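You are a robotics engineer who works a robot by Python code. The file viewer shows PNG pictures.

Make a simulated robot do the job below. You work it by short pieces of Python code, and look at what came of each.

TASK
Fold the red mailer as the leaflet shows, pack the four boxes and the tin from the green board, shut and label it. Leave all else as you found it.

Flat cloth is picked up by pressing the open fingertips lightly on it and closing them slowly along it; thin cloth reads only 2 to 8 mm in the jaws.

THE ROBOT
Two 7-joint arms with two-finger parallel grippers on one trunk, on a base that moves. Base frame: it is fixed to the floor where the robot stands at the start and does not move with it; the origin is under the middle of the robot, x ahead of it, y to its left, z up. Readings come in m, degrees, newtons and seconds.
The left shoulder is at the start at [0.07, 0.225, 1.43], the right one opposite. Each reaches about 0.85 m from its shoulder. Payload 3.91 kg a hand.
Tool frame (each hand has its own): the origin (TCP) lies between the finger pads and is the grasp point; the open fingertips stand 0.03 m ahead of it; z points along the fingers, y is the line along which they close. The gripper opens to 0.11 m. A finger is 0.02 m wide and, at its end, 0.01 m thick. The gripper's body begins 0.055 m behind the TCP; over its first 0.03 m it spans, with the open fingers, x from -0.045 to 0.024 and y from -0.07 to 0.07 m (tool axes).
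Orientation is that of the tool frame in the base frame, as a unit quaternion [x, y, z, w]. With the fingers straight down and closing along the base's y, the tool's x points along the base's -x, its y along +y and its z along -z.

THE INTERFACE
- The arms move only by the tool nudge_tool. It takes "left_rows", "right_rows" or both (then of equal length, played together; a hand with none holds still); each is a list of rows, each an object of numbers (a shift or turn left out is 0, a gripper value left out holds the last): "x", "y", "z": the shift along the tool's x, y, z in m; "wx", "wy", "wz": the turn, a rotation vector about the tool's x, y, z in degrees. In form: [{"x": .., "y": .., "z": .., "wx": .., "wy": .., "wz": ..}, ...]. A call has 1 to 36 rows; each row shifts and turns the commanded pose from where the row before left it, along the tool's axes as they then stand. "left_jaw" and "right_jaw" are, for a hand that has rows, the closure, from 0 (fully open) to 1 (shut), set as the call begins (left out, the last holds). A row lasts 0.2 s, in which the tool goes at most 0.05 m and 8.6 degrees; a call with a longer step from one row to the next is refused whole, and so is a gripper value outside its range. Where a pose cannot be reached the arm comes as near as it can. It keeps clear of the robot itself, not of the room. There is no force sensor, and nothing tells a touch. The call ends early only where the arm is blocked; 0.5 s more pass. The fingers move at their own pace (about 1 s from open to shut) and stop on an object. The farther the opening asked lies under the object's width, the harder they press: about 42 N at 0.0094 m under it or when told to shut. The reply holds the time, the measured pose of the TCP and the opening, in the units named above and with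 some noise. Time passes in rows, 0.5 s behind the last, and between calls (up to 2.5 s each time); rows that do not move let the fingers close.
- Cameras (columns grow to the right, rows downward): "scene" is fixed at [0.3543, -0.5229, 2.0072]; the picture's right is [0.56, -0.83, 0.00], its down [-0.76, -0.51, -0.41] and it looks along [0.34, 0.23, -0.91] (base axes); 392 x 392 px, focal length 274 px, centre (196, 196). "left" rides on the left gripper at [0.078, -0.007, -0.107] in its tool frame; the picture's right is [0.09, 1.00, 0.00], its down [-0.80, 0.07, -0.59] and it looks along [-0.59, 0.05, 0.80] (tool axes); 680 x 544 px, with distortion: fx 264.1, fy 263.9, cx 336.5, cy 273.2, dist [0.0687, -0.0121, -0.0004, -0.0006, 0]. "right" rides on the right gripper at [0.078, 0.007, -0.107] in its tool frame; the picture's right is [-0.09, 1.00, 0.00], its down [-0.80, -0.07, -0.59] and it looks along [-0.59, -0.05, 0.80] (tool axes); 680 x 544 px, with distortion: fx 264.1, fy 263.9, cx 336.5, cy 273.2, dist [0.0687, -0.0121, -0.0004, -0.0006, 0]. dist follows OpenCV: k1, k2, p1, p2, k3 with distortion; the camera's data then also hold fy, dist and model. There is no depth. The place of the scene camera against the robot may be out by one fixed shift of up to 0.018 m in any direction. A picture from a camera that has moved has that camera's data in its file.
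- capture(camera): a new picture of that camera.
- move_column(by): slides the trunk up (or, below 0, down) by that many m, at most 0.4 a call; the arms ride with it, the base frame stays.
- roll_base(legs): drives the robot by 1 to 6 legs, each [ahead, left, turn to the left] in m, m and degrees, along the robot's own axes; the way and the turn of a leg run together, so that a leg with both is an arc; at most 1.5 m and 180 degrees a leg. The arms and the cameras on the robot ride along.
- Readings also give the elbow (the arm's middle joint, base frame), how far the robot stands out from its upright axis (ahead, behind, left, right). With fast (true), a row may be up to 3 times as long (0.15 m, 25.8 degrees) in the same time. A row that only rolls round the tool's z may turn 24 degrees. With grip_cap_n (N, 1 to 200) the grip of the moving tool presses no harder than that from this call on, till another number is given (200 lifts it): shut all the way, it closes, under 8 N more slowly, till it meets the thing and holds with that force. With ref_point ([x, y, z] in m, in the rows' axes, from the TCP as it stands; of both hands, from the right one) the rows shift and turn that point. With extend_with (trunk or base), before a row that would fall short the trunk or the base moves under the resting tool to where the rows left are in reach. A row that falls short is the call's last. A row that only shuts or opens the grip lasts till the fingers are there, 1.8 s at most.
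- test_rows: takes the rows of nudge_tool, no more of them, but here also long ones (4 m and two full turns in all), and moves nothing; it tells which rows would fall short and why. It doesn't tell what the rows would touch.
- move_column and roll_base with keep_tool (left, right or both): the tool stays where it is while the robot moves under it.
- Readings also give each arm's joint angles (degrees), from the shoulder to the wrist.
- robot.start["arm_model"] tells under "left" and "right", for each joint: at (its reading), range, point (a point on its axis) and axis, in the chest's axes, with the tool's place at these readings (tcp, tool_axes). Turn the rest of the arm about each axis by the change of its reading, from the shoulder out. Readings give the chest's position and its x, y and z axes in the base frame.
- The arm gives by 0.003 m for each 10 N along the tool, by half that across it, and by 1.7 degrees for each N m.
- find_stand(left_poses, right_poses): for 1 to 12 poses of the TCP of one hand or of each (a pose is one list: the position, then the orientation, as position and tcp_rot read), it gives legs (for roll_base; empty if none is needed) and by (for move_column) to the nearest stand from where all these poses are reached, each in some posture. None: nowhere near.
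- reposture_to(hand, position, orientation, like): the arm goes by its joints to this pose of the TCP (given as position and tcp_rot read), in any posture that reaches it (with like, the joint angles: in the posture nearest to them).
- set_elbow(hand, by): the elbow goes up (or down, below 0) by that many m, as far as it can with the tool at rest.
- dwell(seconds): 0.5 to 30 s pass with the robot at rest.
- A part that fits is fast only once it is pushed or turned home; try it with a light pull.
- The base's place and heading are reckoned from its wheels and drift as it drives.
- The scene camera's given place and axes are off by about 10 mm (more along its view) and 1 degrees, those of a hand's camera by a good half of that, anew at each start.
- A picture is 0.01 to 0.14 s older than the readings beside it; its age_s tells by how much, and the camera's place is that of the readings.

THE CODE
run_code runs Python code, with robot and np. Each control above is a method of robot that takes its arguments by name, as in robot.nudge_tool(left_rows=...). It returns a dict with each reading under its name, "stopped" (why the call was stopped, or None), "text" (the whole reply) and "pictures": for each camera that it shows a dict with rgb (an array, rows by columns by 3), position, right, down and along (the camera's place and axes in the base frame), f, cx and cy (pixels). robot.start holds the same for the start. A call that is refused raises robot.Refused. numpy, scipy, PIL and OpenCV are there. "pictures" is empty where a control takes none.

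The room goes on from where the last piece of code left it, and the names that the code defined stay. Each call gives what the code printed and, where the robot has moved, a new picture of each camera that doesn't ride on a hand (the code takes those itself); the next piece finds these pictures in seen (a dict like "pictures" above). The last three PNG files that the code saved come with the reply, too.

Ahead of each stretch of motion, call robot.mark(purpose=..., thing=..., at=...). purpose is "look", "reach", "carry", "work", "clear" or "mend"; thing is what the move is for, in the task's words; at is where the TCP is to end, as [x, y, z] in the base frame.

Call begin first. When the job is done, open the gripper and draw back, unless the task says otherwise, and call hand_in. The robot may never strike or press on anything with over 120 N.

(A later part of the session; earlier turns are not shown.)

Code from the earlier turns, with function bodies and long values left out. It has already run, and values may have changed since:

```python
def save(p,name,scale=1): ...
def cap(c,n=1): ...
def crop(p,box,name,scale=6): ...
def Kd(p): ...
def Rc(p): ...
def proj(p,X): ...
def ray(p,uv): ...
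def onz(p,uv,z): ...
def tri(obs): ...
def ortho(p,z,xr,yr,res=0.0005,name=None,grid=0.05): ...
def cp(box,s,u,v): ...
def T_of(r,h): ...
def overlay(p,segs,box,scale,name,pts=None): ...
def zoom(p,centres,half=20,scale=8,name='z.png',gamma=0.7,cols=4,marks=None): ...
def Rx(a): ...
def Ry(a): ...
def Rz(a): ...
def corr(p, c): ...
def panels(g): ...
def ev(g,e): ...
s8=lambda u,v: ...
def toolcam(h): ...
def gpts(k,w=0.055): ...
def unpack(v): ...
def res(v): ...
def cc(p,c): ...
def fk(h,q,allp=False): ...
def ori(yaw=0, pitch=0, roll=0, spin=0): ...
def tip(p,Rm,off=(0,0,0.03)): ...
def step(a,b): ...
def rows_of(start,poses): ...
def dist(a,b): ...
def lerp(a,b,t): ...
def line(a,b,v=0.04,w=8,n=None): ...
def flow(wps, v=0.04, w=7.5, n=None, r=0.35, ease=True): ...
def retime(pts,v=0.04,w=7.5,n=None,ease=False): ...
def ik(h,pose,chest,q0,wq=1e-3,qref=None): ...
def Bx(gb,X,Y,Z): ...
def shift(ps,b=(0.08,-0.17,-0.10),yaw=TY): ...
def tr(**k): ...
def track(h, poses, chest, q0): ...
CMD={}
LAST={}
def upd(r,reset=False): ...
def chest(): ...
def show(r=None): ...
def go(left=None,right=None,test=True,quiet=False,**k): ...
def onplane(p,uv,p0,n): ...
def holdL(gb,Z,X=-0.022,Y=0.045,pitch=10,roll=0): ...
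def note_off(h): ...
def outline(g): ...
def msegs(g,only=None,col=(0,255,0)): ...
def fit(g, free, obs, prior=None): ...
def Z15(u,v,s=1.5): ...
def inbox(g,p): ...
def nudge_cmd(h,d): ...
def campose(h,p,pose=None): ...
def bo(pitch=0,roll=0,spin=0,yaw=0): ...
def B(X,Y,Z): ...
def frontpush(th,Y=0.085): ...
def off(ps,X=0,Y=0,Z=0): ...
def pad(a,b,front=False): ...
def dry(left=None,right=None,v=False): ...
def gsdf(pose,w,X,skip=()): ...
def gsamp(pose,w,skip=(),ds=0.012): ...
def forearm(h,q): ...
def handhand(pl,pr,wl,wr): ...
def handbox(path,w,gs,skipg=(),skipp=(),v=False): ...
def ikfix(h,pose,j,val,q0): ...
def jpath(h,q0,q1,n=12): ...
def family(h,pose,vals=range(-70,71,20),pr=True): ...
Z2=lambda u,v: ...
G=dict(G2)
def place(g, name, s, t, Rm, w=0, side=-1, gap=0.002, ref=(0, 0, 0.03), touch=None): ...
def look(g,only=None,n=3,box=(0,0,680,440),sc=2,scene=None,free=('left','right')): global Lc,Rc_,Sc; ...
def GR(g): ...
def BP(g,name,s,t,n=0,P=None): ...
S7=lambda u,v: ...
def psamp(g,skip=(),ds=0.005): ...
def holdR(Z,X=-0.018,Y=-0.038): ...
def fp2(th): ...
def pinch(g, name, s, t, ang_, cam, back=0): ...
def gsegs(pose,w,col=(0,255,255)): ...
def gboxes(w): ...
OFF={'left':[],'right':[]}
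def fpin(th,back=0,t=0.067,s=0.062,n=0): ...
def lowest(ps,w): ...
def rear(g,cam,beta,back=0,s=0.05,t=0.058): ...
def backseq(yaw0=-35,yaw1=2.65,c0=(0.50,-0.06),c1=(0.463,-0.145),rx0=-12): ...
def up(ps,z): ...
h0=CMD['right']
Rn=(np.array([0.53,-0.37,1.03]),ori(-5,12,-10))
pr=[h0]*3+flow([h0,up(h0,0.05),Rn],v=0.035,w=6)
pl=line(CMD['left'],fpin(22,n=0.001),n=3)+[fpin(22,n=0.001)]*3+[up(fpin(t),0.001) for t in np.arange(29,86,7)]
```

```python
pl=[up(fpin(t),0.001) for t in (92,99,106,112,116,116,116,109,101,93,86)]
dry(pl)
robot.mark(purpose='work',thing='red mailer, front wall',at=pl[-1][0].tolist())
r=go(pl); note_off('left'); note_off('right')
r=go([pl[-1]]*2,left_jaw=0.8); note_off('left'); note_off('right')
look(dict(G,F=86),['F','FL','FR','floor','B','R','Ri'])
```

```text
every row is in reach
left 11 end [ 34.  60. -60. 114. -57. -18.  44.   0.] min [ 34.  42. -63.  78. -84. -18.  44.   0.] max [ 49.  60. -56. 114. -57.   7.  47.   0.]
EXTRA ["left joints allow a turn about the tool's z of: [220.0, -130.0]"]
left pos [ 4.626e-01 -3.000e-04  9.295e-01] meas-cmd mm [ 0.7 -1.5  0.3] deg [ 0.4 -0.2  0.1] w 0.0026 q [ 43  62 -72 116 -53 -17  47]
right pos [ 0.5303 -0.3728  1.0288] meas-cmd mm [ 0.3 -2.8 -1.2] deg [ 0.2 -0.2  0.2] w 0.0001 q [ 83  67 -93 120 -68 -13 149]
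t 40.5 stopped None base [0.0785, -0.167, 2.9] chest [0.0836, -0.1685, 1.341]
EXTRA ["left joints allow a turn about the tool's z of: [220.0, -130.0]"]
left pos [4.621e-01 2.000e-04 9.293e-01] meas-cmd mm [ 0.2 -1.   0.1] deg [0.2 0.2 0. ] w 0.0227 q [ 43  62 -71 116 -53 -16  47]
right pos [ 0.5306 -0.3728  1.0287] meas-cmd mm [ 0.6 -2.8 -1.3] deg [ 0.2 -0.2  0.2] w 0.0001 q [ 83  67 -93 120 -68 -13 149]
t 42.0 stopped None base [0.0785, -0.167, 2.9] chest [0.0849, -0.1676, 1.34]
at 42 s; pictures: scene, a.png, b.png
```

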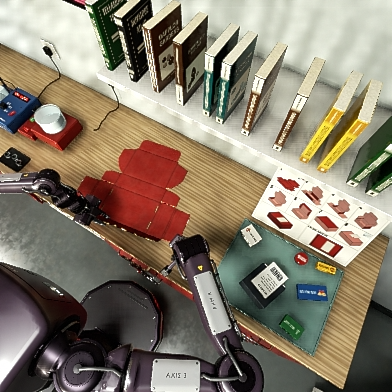

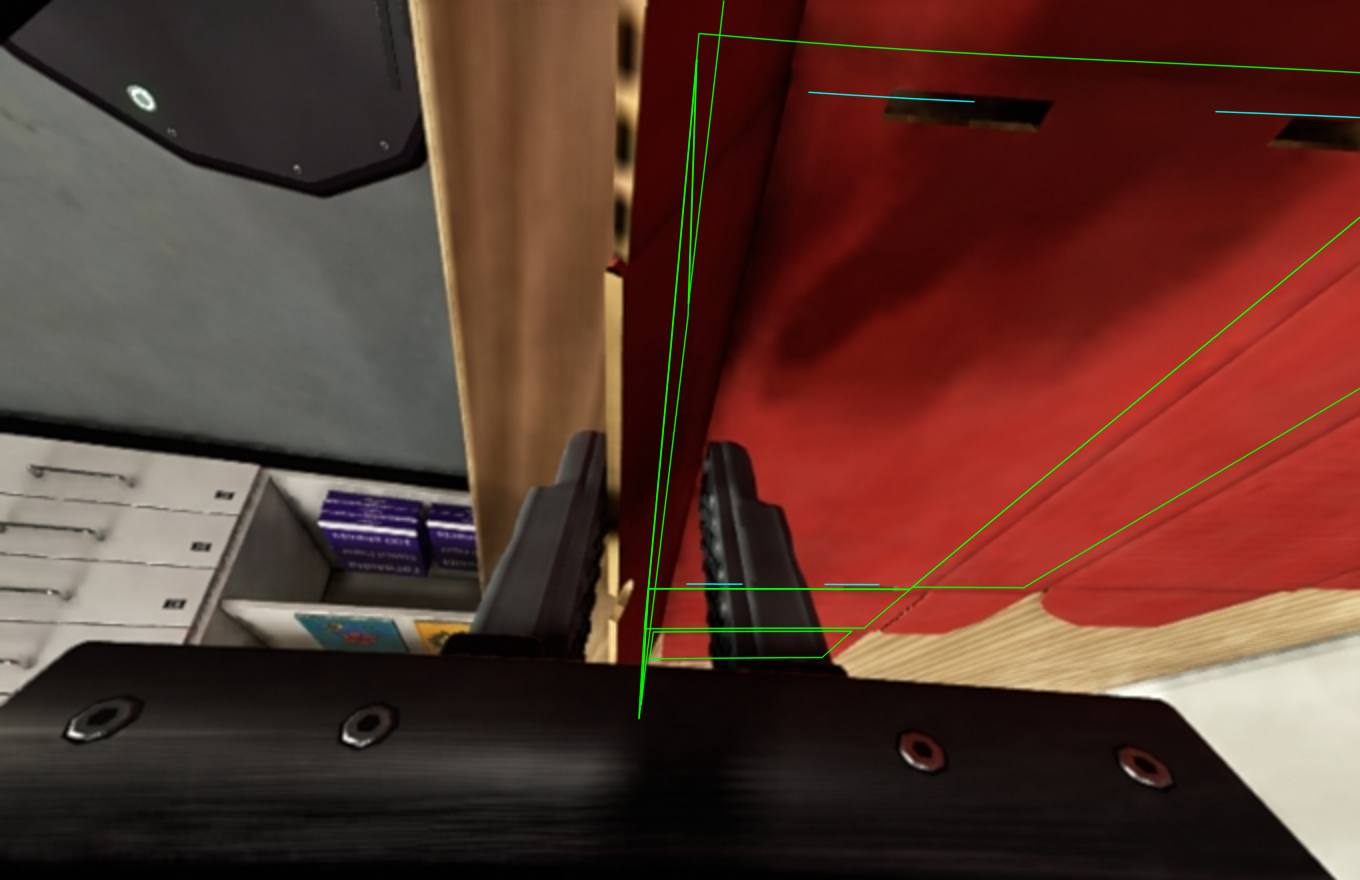

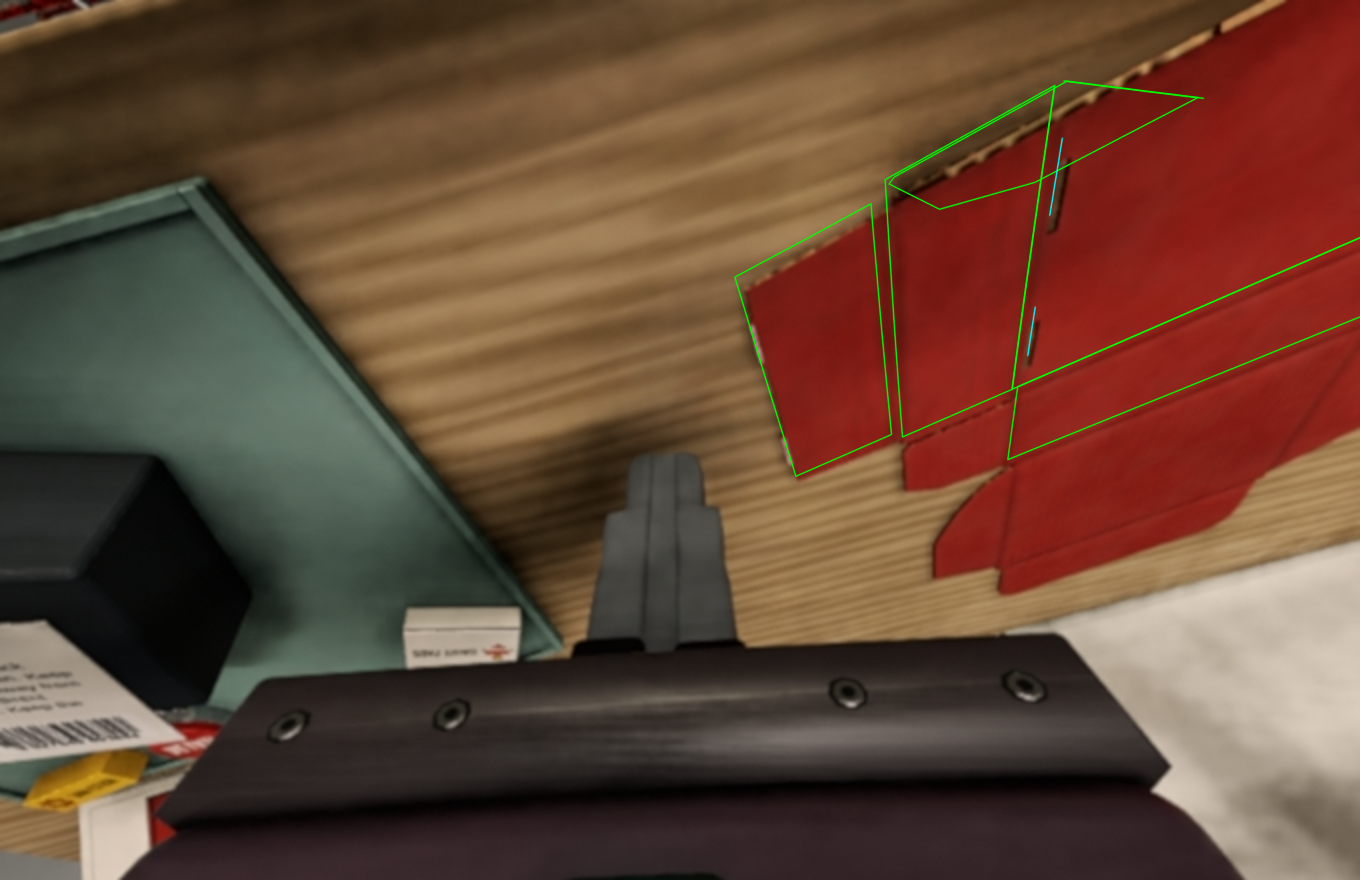

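```python
l10=Lc; r10=Rc_
ob=[(l10,'floor','-s2','ys',*Z2(888,105)),(l10,'floor','-s1','ys',*Z2(1047,115)),(l10,'floor','s1','ys',*Z2(1280,132)),(l10,'F','ae','Hf',*Z2(622,275)),(l10,'B','-ae','Hb',*Z2(1043,590)),(l10,'floor','-b','ae',*Z2(793,62)),
(r10,'floor','-s2','-ys',*Z2(1066,158)),(r10,'floor','-s1','-ys',*Z2(1053,233)),(r10,'floor','s1','-ys',*Z2(1036,320)),(r10,'floor','s2','-ys',*Z2(1030,366)),(r10,'F','-ae','Hf',*Z2(1219,35)),(r10,'Ri','bi','hi',*Z2(797,479)),(r10,'Ri','-bi','hi',*Z2(744,293))]
G4=fit(G,['x','y','z','yaw','F'],ob)
print(np.round(np.array(OFF['left'])*1000,1),np.round(np.array(OFF['right'])*1000,1))
overlay(r10,msegs(G4),(320,0,680,320),3.5,'a.png')
```

```text
{'x': 0.5695, 'y': -0.038, 'z': 0.8639, 'yaw': 11.8015, 'F': 64.9474} res [ 0.6 -2.8  2.7 -1.   2.8 -1.  -0.2  1.3 -4.6  2.1 -5.5  0.9 -1.4  1.6
 -2.   1.5 -1.8  1.9 -3.1  2.6 -0.1 -0.6 -1.3  2.7 -1.6 -2.7]
[[ 0.2  1.1  0.1]
 [ 0.8 -1.3  0.8]
 [ 0.7 -1.5  0.3]
 [ 0.2 -1.   0.1]] [[ 0.6 -2.9 -1.3]
 [ 0.3 -2.8 -1.2]
 [ 0.6 -2.8 -1.3]]
at 42 s; pictures: a.png
```

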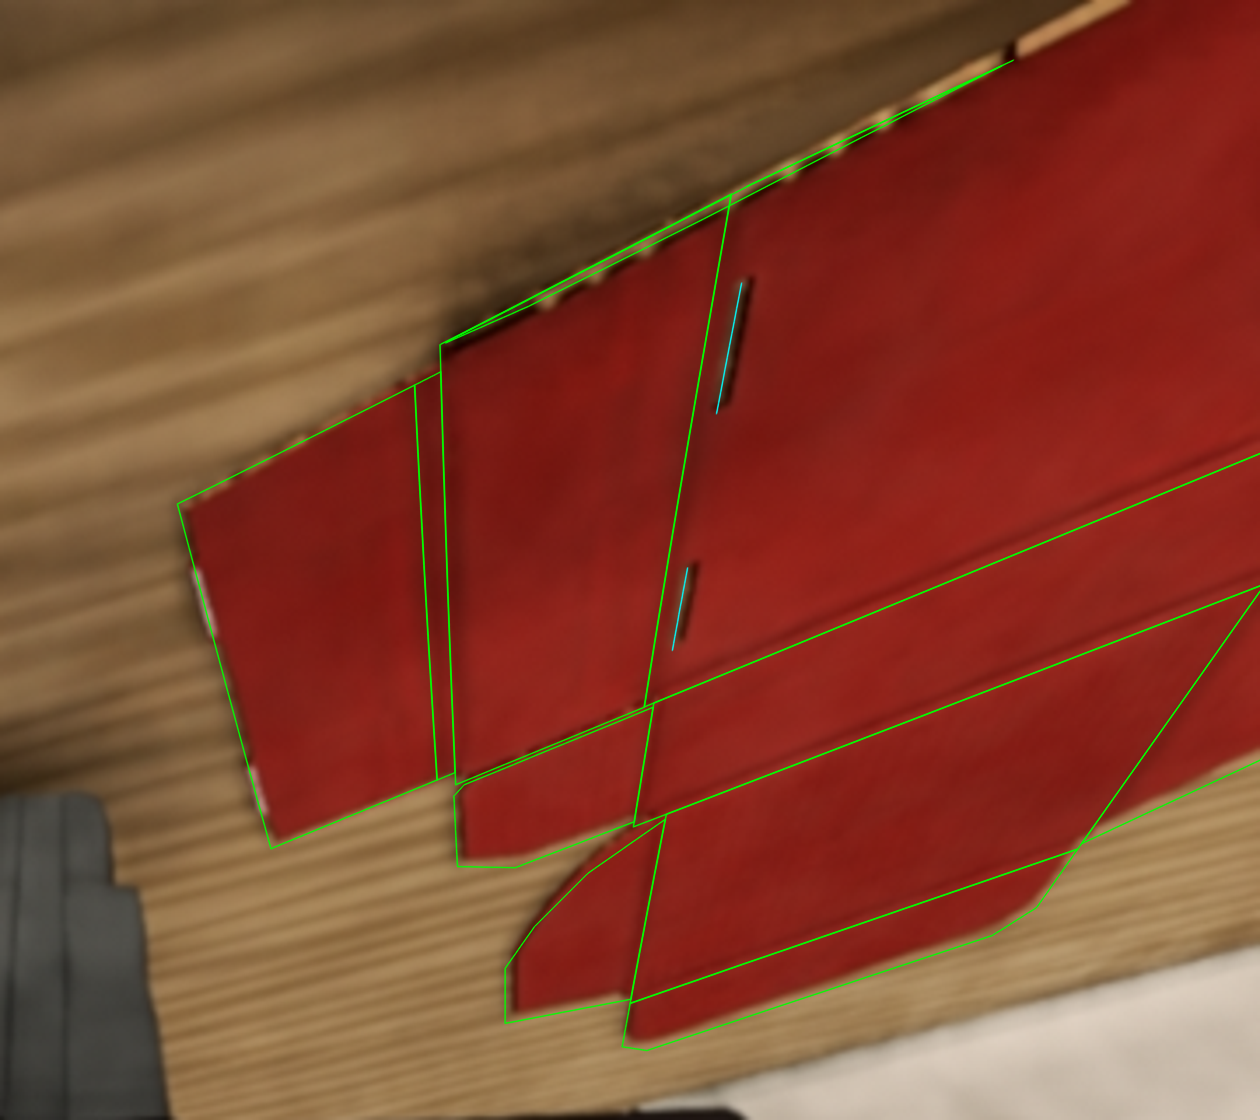

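```python
nudge_cmd('left',[0.0005,-0.001,0.0003]); nudge_cmd('right',np.mean(OFF['right'],0)); OFF={'left':[],'right':[]}
G.update(x=G4['x']+0.0005,y=G4['y']-0.002,yaw=G4['yaw'],z=0.8615)
def fpin(g,th,gam=28,back=0,t=0.064,s=0.06): return pinch(dict(g,F=th),'F',s,t,gam,1,back)
q0=LAST['left_joint angles']
for gam in (28,36):
  for xc,yc,yaw in ((0.57,-0.04,12),(0.50,-0.04,12),(0.50,-0.04,25),(0.50,-0.04,40),(0.50,0.03,25),(0.50,-0.10,25),(0.49,-0.10,0)):
    gs=[dict(G,x=G['x']+(xc-G['x'])*u,y=G['y']+(yc-G['y'])*u,yaw=G['yaw']+(yaw-G['yaw'])*u,F=65+83*u) for u in np.linspace(0,1,14)]
    pl=[fpin(g,g['F'],gam) for g in gs]; q=track('left',pl,chest(),q0)
    print(gam,xc,yc,yaw,q[-1].round(0),q[:,7].max().round(0),tr(left_rows=rows_of(CMD['left'],pl))[:90])
  handbox(pl[-1:],0.003,gs[-1],skipp=('F',))
```

```text
28 0.57 -0.04 12 [  72.   10. -147.   32.  -41.   95.   68.    0.] 0.0 every row is in reach
28 0.5 -0.04 12 [  70.   17. -128.   42.  -83.   75.   31.    0.] 0.0 every row is in reach
28 0.5 -0.04 25 [ 55.  35. -86.  57. -84.  44.  47.   0.] 0.0 every row is in reach
28 0.5 -0.04 40 [ 39.  48. -68.  77. -69.  36.  68.   0.] 0.0 every row is in reach
28 0.5 0.03 25 [  64.   35. -108.   49.  -84.   61.   36.    0.] 0.0 every row is in reach
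28 0.5 -0.1 25 [ 49.  31. -75.  60. -83.  35.  54.   0.] 0.0 every row is in reach
28 0.49 -0.1 0 [  72.    0. -147.   37.  -77.   89.   32.    0.] 0.0 every row is in reach
box (0.01, 0, 'body', 'floor') table (0.012, 0, 'body')
36 0.57 -0.04 12 [  68.    9. -144.   24.  -57.   99.   52.    0.] 0.0 every row is in reach
36 0.5 -0.04 12 [  66.   25. -113.   45.  -84.   66.   33.    0.] 0.0 every row is in reach
36 0.5 -0.04 25 [ 48.  41. -77.  63. -78.  43.  51.   0.] 0.0 every row is in reach
36 0.5 -0.04 40 [ 34.  53. -67.  83. -56.  38.  74.   0.] 0.0 every row is in reach
36 0.5 0.03 25 [ 56.  41. -92.  52. -84.  55.  38.   0.] 0.0 every row is in reach
36 0.5 -0.1 25 [ 45.  38. -73.  68. -73.  38.  60.   0.] 0.0 every row is in reach
36 0.49 -0.1 0 [  70.    7. -135.   37.  -81.   84.   29.    0.] 0.0 every row is in reach
box (0.006, 0, 'body', 'floor') table (0.008, 0, 'body')
at 42 s; pictures: scene
```

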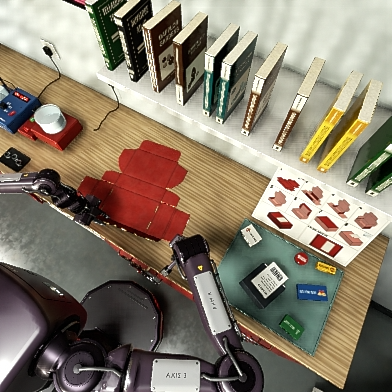

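```python
def gmix(a,b,u): return {k:(a[k]+(b[k]-a[k])*u) for k in a}
ga=dict(G,F=65.); gb=dict(G,x=0.505,y=-0.05,yaw=15.,F=146.,z=G['z']+0.001)
p0=fpin(ga,65,30)
pl=line(CMD['left'],p0,n=4)
robot.mark(purpose='work',thing='red mailer, front wall',at=fpin(gb,146,30)[0].tolist())
r=go(pl); 
gs=[gmix(ga,gb,u) for u in np.linspace(0,1,13)[1:]]
pl=[p0]*3+[fpin(g,g['F'],30) for g in gs]
r=go(pl,left_jaw=1.0); note_off('left'); note_off('right')
look(gb,['F','FL','FR','floor','B','R','Ri'])
```

```text
EXTRA ["left joints allow a turn about the tool's z of: [190.0, -160.0]"]
left pos [ 0.4536 -0.0015  0.9188] meas-cmd mm [-0.4  1.4 -0.1] deg [ 0.4  0.1 -0.3] w 0.0227 q [ 31  70 -76 123 -16 -26  18]
right pos [ 0.5303 -0.3726  1.0289] meas-cmd mm [-0.2  0.2  0.2] deg [ 0.2 -0.2  0.2] w 0.0001 q [ 83  67 -93 120 -68 -13 149]
t 43.1 stopped None base [0.0785, -0.167, 2.9] chest [0.0827, -0.1677, 1.3405]
EXTRA ["left joints allow a turn about the tool's z of: [260.0, -130.0]"]
left pos [4.695e-01 6.000e-04 9.023e-01] meas-cmd mm [ 4.6 -0.8  2.8] deg [ 0.6 -1.9  0.1] w 0.0033 q [  64   29 -101   52  -84   52   40]
right pos [ 0.5296 -0.3755  1.029 ] meas-cmd mm [-0.9 -2.7  0.3] deg [ 0.3 -0.2  0.2] w 0.0001 q [ 83  67 -94 120 -67 -13 149]
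t 47.2 stopped None base [0.0784, -0.1671, 2.9] chest [0.0827, -0.1703, 1.3422]
at 48 s; pictures: scene, a.png, b.png
```

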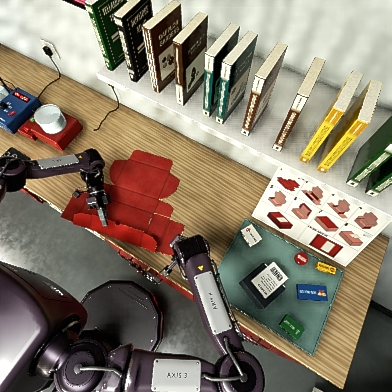

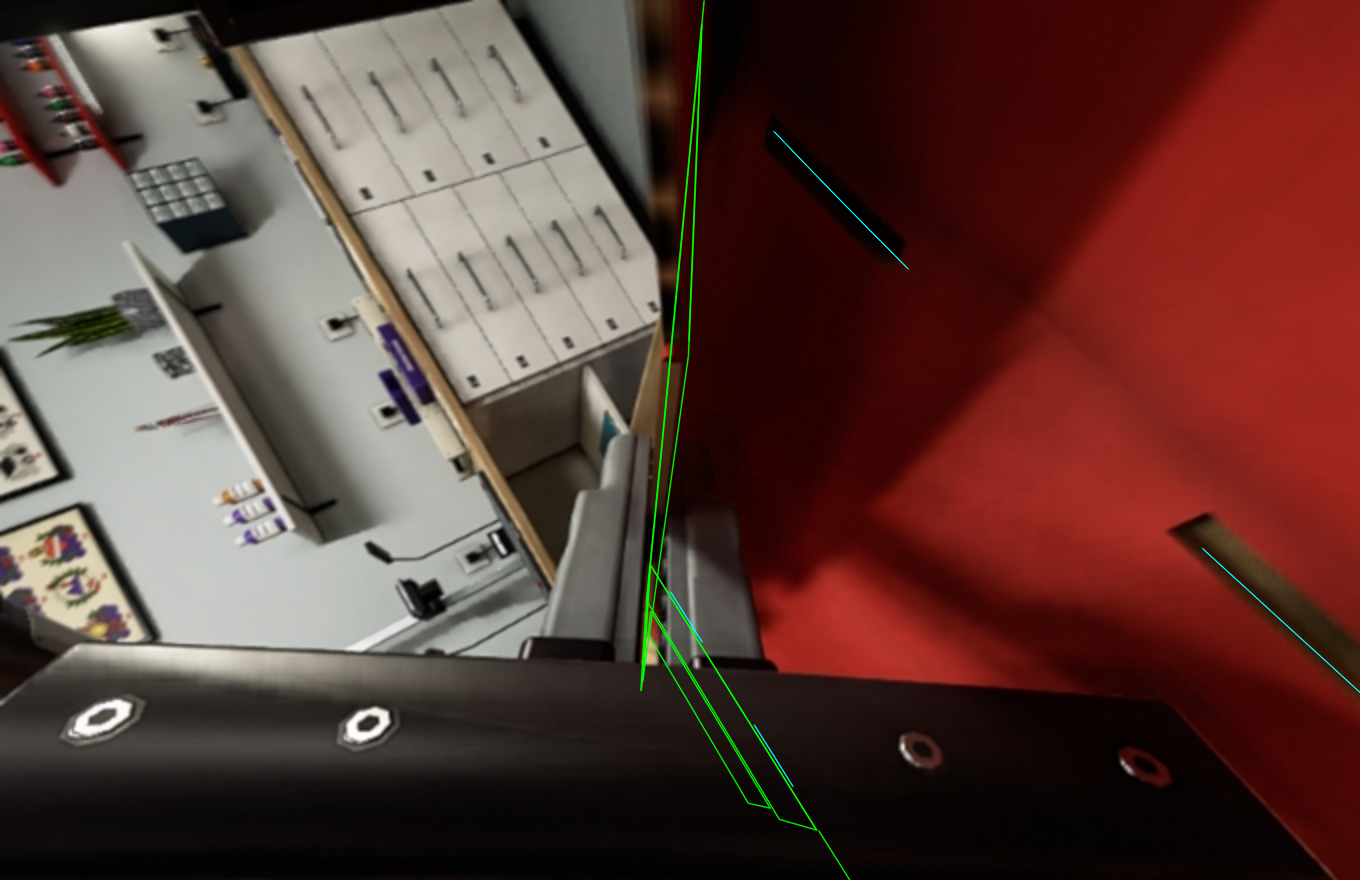

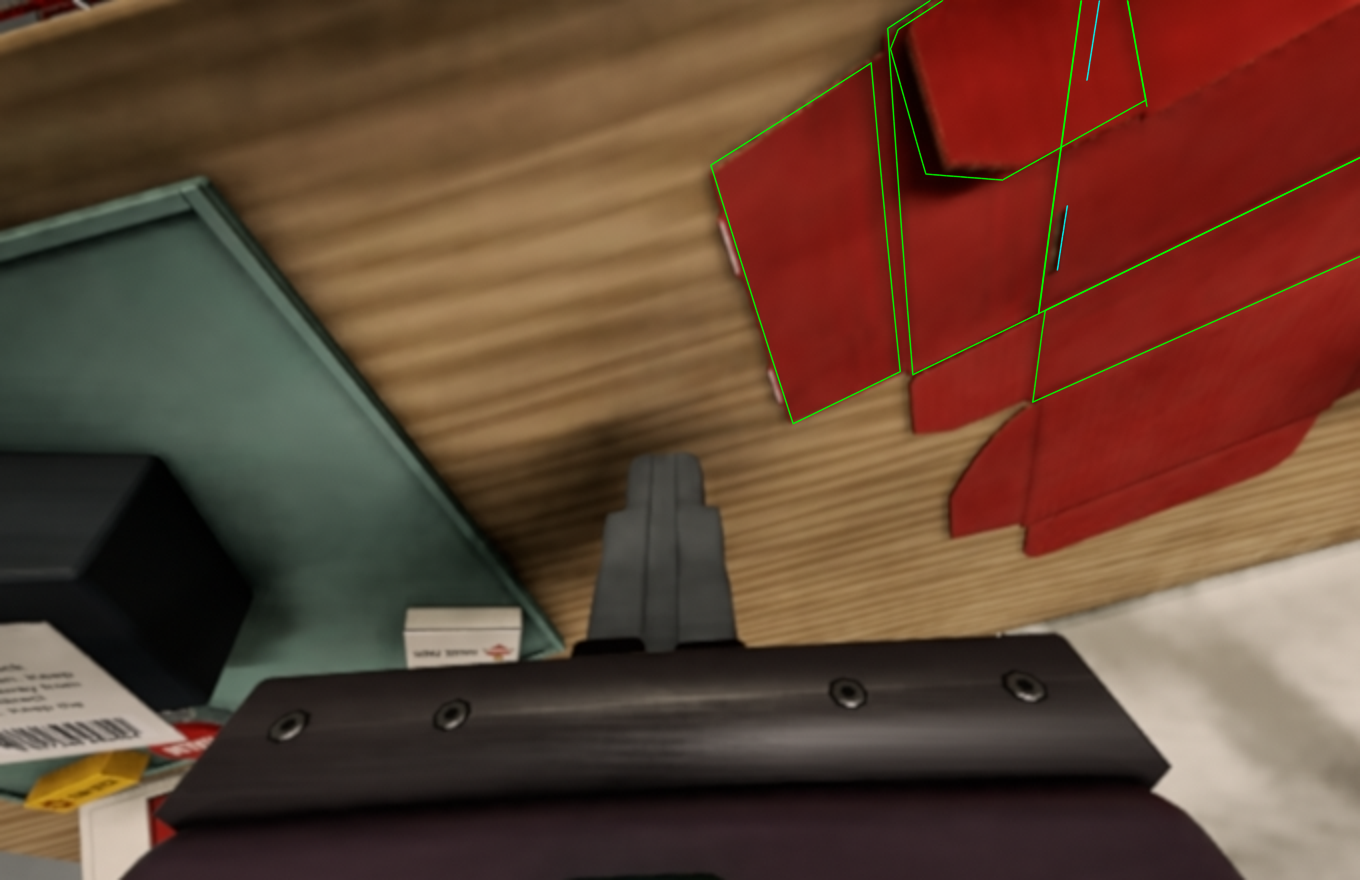

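```python
OFF={'left':[],'right':[]}
ob=[(Rc_,'floor','s1','-ys',*Z2(1065,210)),(Rc_,'floor','s2','-ys',*Z2(1056,274)),(Rc_,'F','-ae','Hf',*Z2(1146,112)),(Rc_,'Ri','bi','hi',*Z2(792,425)),(Rc_,'Ri','-bi','hi',*Z2(710,166)),(Lc,'floor','-s2','ys',*Z2(772,135)),(Lc,'floor','-s1','ys',*Z2(900,262)),(Lc,'F','ae','Hf',*Z2(682,362))]
fit(gb,['x','y','yaw','F'],ob)
gs=[dict(gb,F=t) for t in np.linspace(146,84,9)[1:]]
pl=[fpin(g,g['F'],30) for g in gs]
robot.mark(purpose='work',thing='red mailer, front wall',at=pl[-1][0].tolist())
r=go(pl); note_off('left'); note_off('right')
r=go([pl[-1]]*2,left_jaw=0.84); note_off('left'); note_off('right')
look(gs[-1],['F','FL','FR','floor','B','R','Ri'])
```

```text
{'x': 0.5052, 'y': -0.0505, 'yaw': 15.282, 'F': 145.7611} res [ 0.3 -1.6  0.1 -1.4 -0.7 -1.5  0.5 -0.  -0.2  1.8 -0.9  0.   1.6  4.2
  0.4 -3.2]
EXTRA ["left joints allow a turn about the tool's z of: [220.0, -130.0]"]
left pos [ 0.4065 -0.013   0.9271] meas-cmd mm [-0.1  1.2  1.1] deg [ 0.2  0.1 -0.4] w 0.0025 q [ 48  70 -89 126 -34 -19  45]
right pos [ 0.5299 -0.3735  1.0276] meas-cmd mm [-0.6 -0.7 -1.1] deg [ 0.2 -0.2  0.2] w 0.0001 q [ 83  67 -93 120 -68 -13 149]
t 50.5 stopped None base [0.0785, -0.167, 2.9] chest [0.083, -0.1677, 1.3387]
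EXTRA ["left joints allow a turn about the tool's z of: [220.0, -130.0]"]
left pos [ 0.4055 -0.0143  0.925 ] meas-cmd mm [-1.1 -0.1 -1. ] deg [ 0.2  0.1 -0.3] w 0.0176 q [ 48  70 -89 126 -34 -19  44]
right pos [ 0.5301 -0.3737  1.0278] meas-cmd mm [-0.4 -0.9 -0.9] deg [ 0.2 -0.2  0. ] w 0.0001 q [ 83  67 -93 120 -68 -13 150]
t 51.5 stopped None base [0.0785, -0.167, 2.9] chest [0.0848, -0.1676, 1.3394]
at 51 s; pictures: scene, a.png, b.png
```

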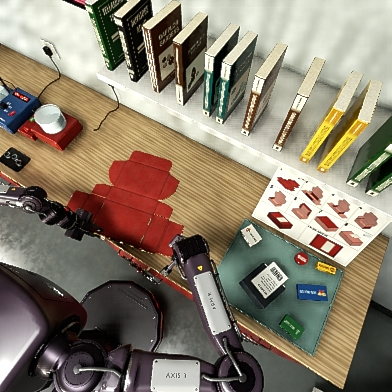

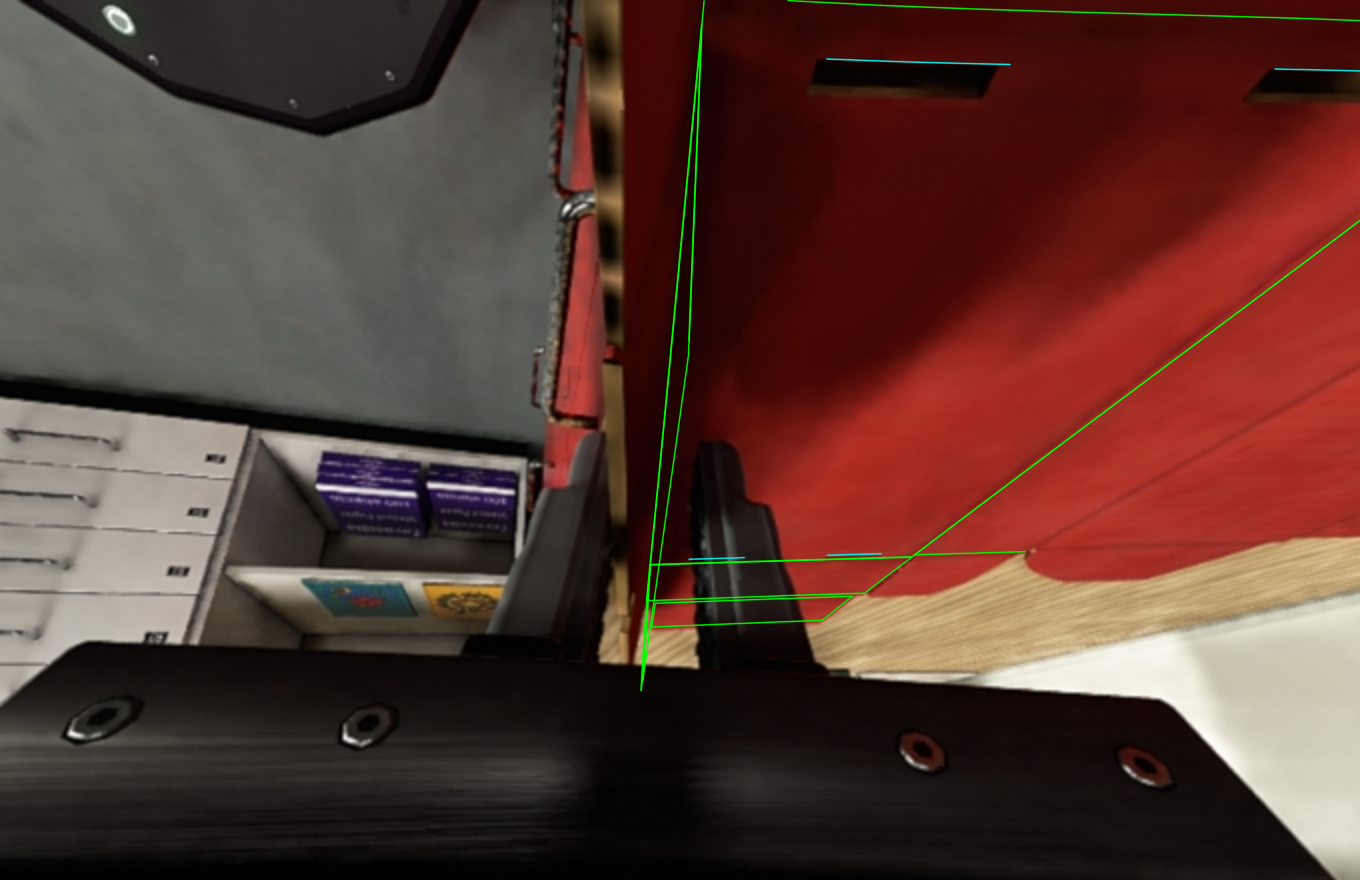

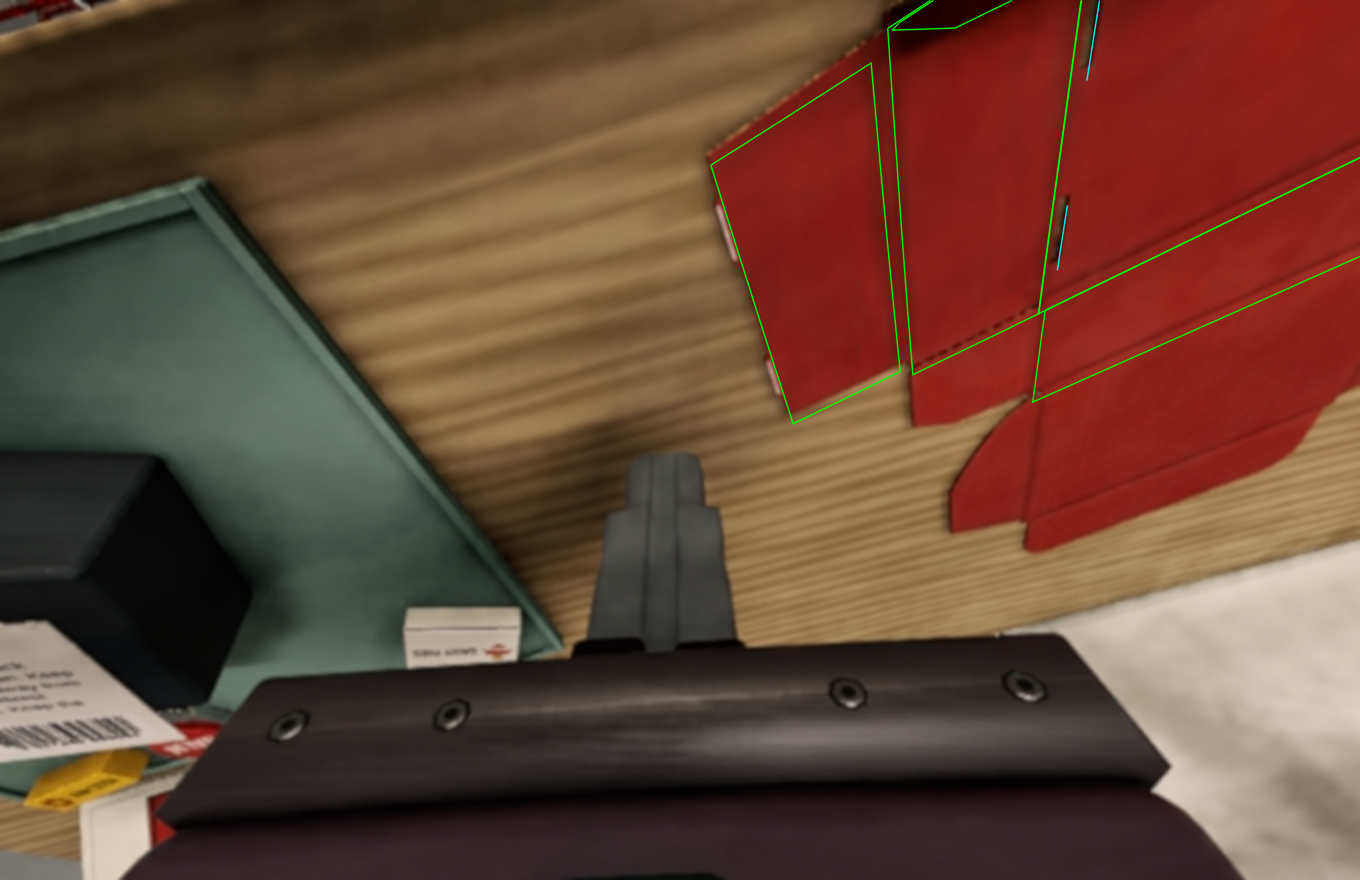

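```python
ob=[(Rc_,'floor','s1','-ys',*Z2(1065,198)),(Rc_,'floor','s2','-ys',*Z2(1055,264)),(Rc_,'floor','-s1','-ys',*Z2(1087,67)),(Rc_,'Ri','bi','hi',*Z2(791,416)),(Rc_,'Ri','-bi','hi',*Z2(707,155)),(Lc,'floor','-s2','ys',*Z2(813,79)),(Lc,'floor','-s1','ys',*Z2(990,81)),(Lc,'floor','s1','ys',*Z2(1259,85)),(Lc,'F','ae','Hf',*Z2(624,365)),(Lc,'B','-ae','Hb',*Z2(1031,551))]
G4=fit(gs[-1],['x','y','z','yaw','F'],ob)
overlay(Lc,msegs(G4,['F','FL','floor']),(200,0,500,340),3.5,'a.png')
```

```text
{'x': 0.5026, 'y': -0.0521, 'z': 0.8642, 'yaw': 14.7793, 'F': 79.6189} res [ 1.   1.2  0.8  1.3  0.2  2.7 -0.7  2.7 -0.8  0.7 -1.2 -2.9  1.9 -0.8
 -1.5 -0.3 -0.2  1.3 -6.5  2.1]
at 51 s; pictures: a.png
```

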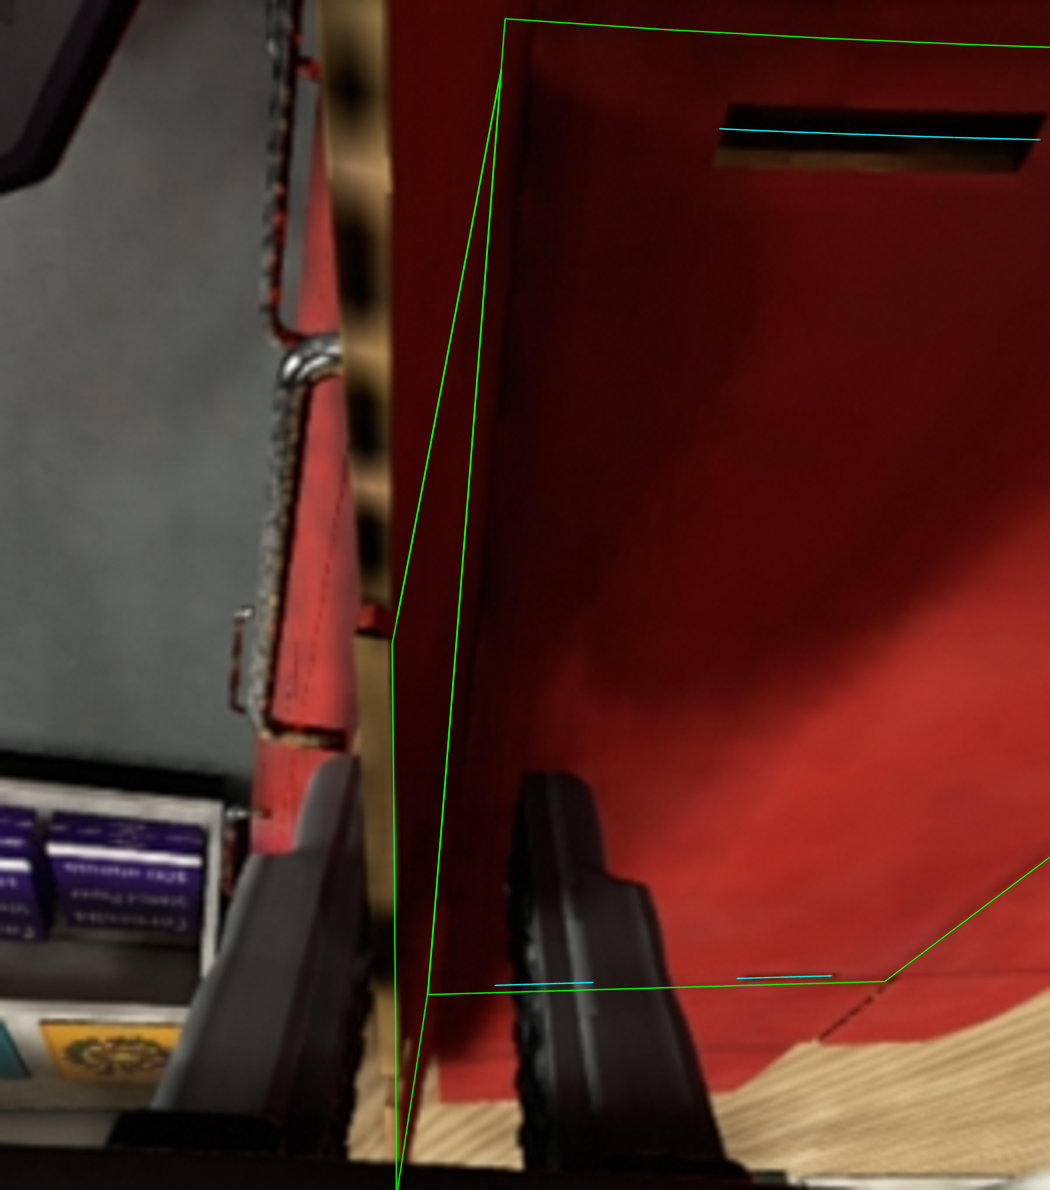

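```python
ZT=0.8585
def edge_x(y): return 0.4135-0.046*y
def tableclr(ps,w):
    X,N=gsamp(ps,w,ds=0.006); dx=edge_x(X[:,1])-X[:,0]; dz=X[:,2]-ZT
    d=np.where((dx<0)&(dz<0),np.maximum(dx,dz),np.hypot(np.maximum(dx,0),np.maximum(dz,0))); i=d.argmin(); return round(float(d[i]),3),N[i]
def tabpath(path,w): print('table',min((*tableclr(p,w),i) for i,p in enumerate(path)))
g_now=dict(gb,F=84.)
gh=dict(g_now,x=0.468,y=-0.035,yaw=-63.)
def rear(g,back=0): return pinch(g,'BR',0.056,0.064,49,-1,back)
print(tableclr(rear(dict(gh,z=0.8615)),0.03),rear(gh)[0],[BP(gh,'Ri',s,gh['hi']).round(3) for s in(-.07,.07)])
gsA=[g_now]*3+[gmix(g_now,gh,u) for u in (1-np.cos(np.linspace(0,np.pi,17)[1:]))/2]
plA=[fpin(g,84,30) for g in gsA]
pre=rear(dict(gh,z=0.8615),0.052)
prA=flow([CMD['right'],up(rear(gh,0.12),0.09),up(rear(gh,0.10),0.01),pre],v=0.035,w=7,n=len(plA)+1)
plA,prA=pad(plA,prA); gsA+=[gsA[-1]]*(len(plA)-len(gsA))
dry(plA,prA); handbox(prA,0.03,gsA); tabpath(prA,0.03); handhand(plA,prA,0.003,0.03)
handbox([rear(gh)]*2,0.003,[dict(gh,B=0),dict(gh,B=0)],skipp=('BR',))
for th in (130,140,146):
    g=dict(gh,B=th); handbox([rear(g)],0.003,g,skipp=('BR',))
for e in (60,90,110,130,138):
    g=dict(gh,B=80,F=80,BR=e); handbox([rear(g)],0.003,g,skipp=('BR',))
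```

```text
(0.028, 'body') [ 0.36885426 -0.2354745   0.861     ] [array([ 0.206, -0.09 ,  0.862]), array([ 0.269, -0.215,  0.862])]
every row is in reach
left 20 end [ 73.  43. -98.  79. -79.  20. -34.   0.] min [ 48.  43. -98.  79. -79. -18. -34.   0.] max [ 73.  71. -88. 125. -34.  20.  44.   0.]
right 20 end [  27.   53. -115.   82.   52.   48.  142.    0.] min [  26.   53. -122.   82.  -64.  -12.  122.    0.] max [ 82.  93. -93. 127.  54.  53. 148.   0.]
box (0.026, 19, 'tip', 'BR') table (0.101, 8, 'fin')
table (0.043, 'body', 19)
hands (np.float64(0.315), 4, 'body', 'tip')
box (0.017, 0, 'body', 'DR') table (9, 0, 'fin')
box (0.015, 0, 'tip', 'R') table (9, 0, 'fin')
box (0.011, 0, 'tip', 'R') table (9, 0, 'fin')
box (0.002, 0, 'body', 'Ri') table (9, 0, 'fin')
box (0.033, 0, 'tip', 'R') table (9, 0, 'fin')
box (0.031, 0, 'cam', 'F') table (0.126, 0, 'body')
box (0.022, 0, 'cam', 'F') table (0.101, 0, 'body')
box (0.017, 0, 'body', 'lid') table (0.058, 0, 'fin')
box (0.006, 0, 'body', 'lid') table (0.057, 0, 'fin')
at 51 s; pictures: scene
```

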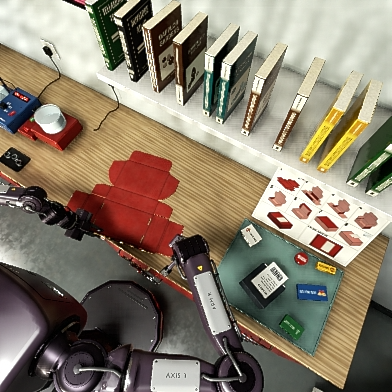

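```python
gh=dict(g_now,x=0.474,y=-0.045,yaw=-56.)
print(tableclr(rear(dict(gh,z=0.8615)),0.03),[BP(gh,'T',s,gh['th']).round(3) for s in(-.1,.1)],BP(gh,'DR',0.12,0.065).round(3))
GW=dict(g_now,x=0.4195+0.046,y=-0.135,yaw=2.65)
gsA=[g_now]*3+[gmix(g_now,gh,u) for u in (1-np.cos(np.linspace(0,np.pi,16)[1:]))/2]
plA=[fpin(g,84,30) for g in gsA]
pre=rear(dict(gh,z=0.8615),0.045)
prA=flow([CMD['right'],up(rear(gh,0.11),0.08),up(rear(gh,0.09),0.008),pre],v=0.035,w=7.5,n=len(plA))
plA,prA=pad(plA,prA); gsA+=[gsA[-1]]*(len(plA)-len(gsA))
dry(plA,prA); handbox(prA,0.03,gsA); tabpath(prA,0.03)
def foldseq(gh,GW,n=18,th1=92):
    gs=[]
    for u in np.linspace(0,1,n+1)[1:]:
        th=th1*min(1,u*1.08)**0.85; v=(1-np.cos(np.pi*np.clip((u-0.08)/0.92,0,1)))/2
        g=gmix(gh,GW,v); g['B']=th; gs.append(g)
    return gs
gsB=foldseq(gh,GW); plB=[fpin(g,84,30) for g in gsB]; prB=[rear(g) for g in gsB]
print([tableclr(p,0.003)[0] for p in prB]); print(max(dist(a,b)[1] for a,b in zip(prB[:-1],prB[1:])),max(dist(a,b)[0] for a,b in zip(prB[:-1],prB[1:])))
gsC=[dict(GW,B=t) for t in np.linspace(92,144,8)[1:]]; prC=[rear(g) for g in gsC]
dry(plA+[plA[-1]]*2+plB,prA+line(pre,rear(gh),n=2)+prB+prC)
handbox(plB,0.003,gsB,skipp=('F',))
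```

```text
(-0.01, 'body') [array([ 0.588, -0.393,  0.862]), array([ 0.754, -0.282,  0.862])] [ 0.483 -0.358  0.862]
every row is in reach
left 18 end [ 71.  47. -96.  84. -76.  19. -26.   0.] min [ 48.  47. -96.  84. -76. -18. -26.   0.] max [ 71.  71. -88. 125. -34.  19.  44.   0.]
right 18 end [  28.   53. -106.   77.   38.   59.  141.    0.] min [  27.   53. -112.   77.  -64.  -11.  124.    0.] max [ 81.  88. -93. 123.  40.  63. 147.   0.]
box (0.02, 17, 'tip', 'BR') table (-0.052, 17, 'body')
table (-0.002, 'body', 17)
[-0.013, -0.016, -0.004, 0.004, 0.009, 0.012, 0.014, 0.017, 0.019, 0.021, 0.023, 0.025, 0.027, 0.028, 0.03, 0.031, 0.031, 0.031]
7.539608327401912 0.017550462720745997
every row is in reach
left 45 end [ 48.  60. -89. 126. -40. -22.  42.   0.] min [ 48.  47. -96.  84. -76. -22. -26.   0.] max [ 71.  71. -88. 126. -34.  19.  44.   0.]
right 45 end [  71.   56. -146.  104.   42.   -2.    1.    0.] min [  27.   48. -146.   77.  -64.  -11.    1.    0.] max [ 94.  88. -93. 123.  42.  63. 147.   0.]
box (0.033, 0, 'tip', 'floor') table (0.059, 0, 'fin')
at 51 s; pictures: scene
```

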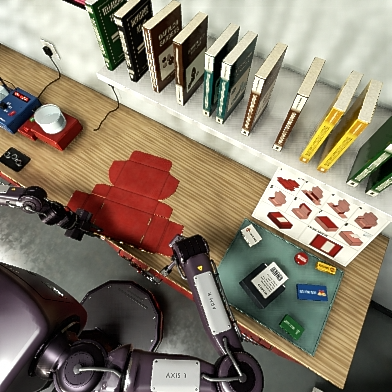

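```python
gh=dict(g_now,x=0.468,y=-0.04,yaw=-62.)
gsA=[g_now]*3+[gmix(g_now,gh,u) for u in (1-np.cos(np.linspace(0,np.pi,16)[1:]))/2]
plA=[fpin(g,84,30) for g in gsA]
pre=rear(dict(gh,z=0.8615),0.045)
prA=flow([CMD['right'],up(rear(gh,0.11),0.08),up(rear(gh,0.09),0.008),pre],v=0.035,w=7.5,n=len(plA))
plA,prA=pad(plA,prA); gsA+=[gsA[-1]]*(len(plA)-len(gsA))
dry(plA,prA); handbox(prA,0.03,gsA); tabpath(prA+[rear(gh)],0.03); print(max(dist(a,b)[1] for a,b in zip(plA[:-1],plA[1:])))
robot.mark(purpose='carry',thing='red mailer',at=plA[-1][0].tolist())
r=go(plA,prA,left_jaw=1.0,right_jaw=0.73); note_off('left'); note_off('right')
look(gh,None,free=(),scene=(60,140,240,320))
```

```text
every row is in reach
left 18 end [ 73.  44. -98.  80. -79.  20. -32.   0.] min [ 48.  44. -98.  80. -79. -18. -32.   0.] max [ 73.  71. -88. 125. -34.  20.  44.   0.]
right 18 end [  27.   53. -113.   81.   49.   50.  141.    0.] min [  26.   53. -119.   81.  -64.  -11.  123.    0.] max [ 81.  91. -93. 126.  51.  54. 147.   0.]
box (0.02, 17, 'tip', 'BR') table (0.096, 7, 'fin')
table (0.024, 'body', 18)
8.048691671609317
EXTRA ["left joints allow a turn about the tool's z of: [160.0, -200.0]", "right joints allow a turn about the tool's z of: [110.0, -330.0]"]
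left pos [0.4811 0.0651 0.9272] meas-cmd mm [0.4 1.2 1.2] deg [ 0.2 -0.  -0.3] w 0.0024 q [  80   44 -109   83  -72   25  -29]
right pos [ 0.3617 -0.2865  0.8591] meas-cmd mm [-0.5 -0.5 -0.9] deg [ 0.2 -0.3 -0.1] w 0.0305 q [  26   54 -111   82   48   51  139]
t 55.5 stopped None base [0.0785, -0.167, 2.9] chest [0.083, -0.1686, 1.3379]
at 55 s; pictures: scene, a.png, b.png, s.png
```

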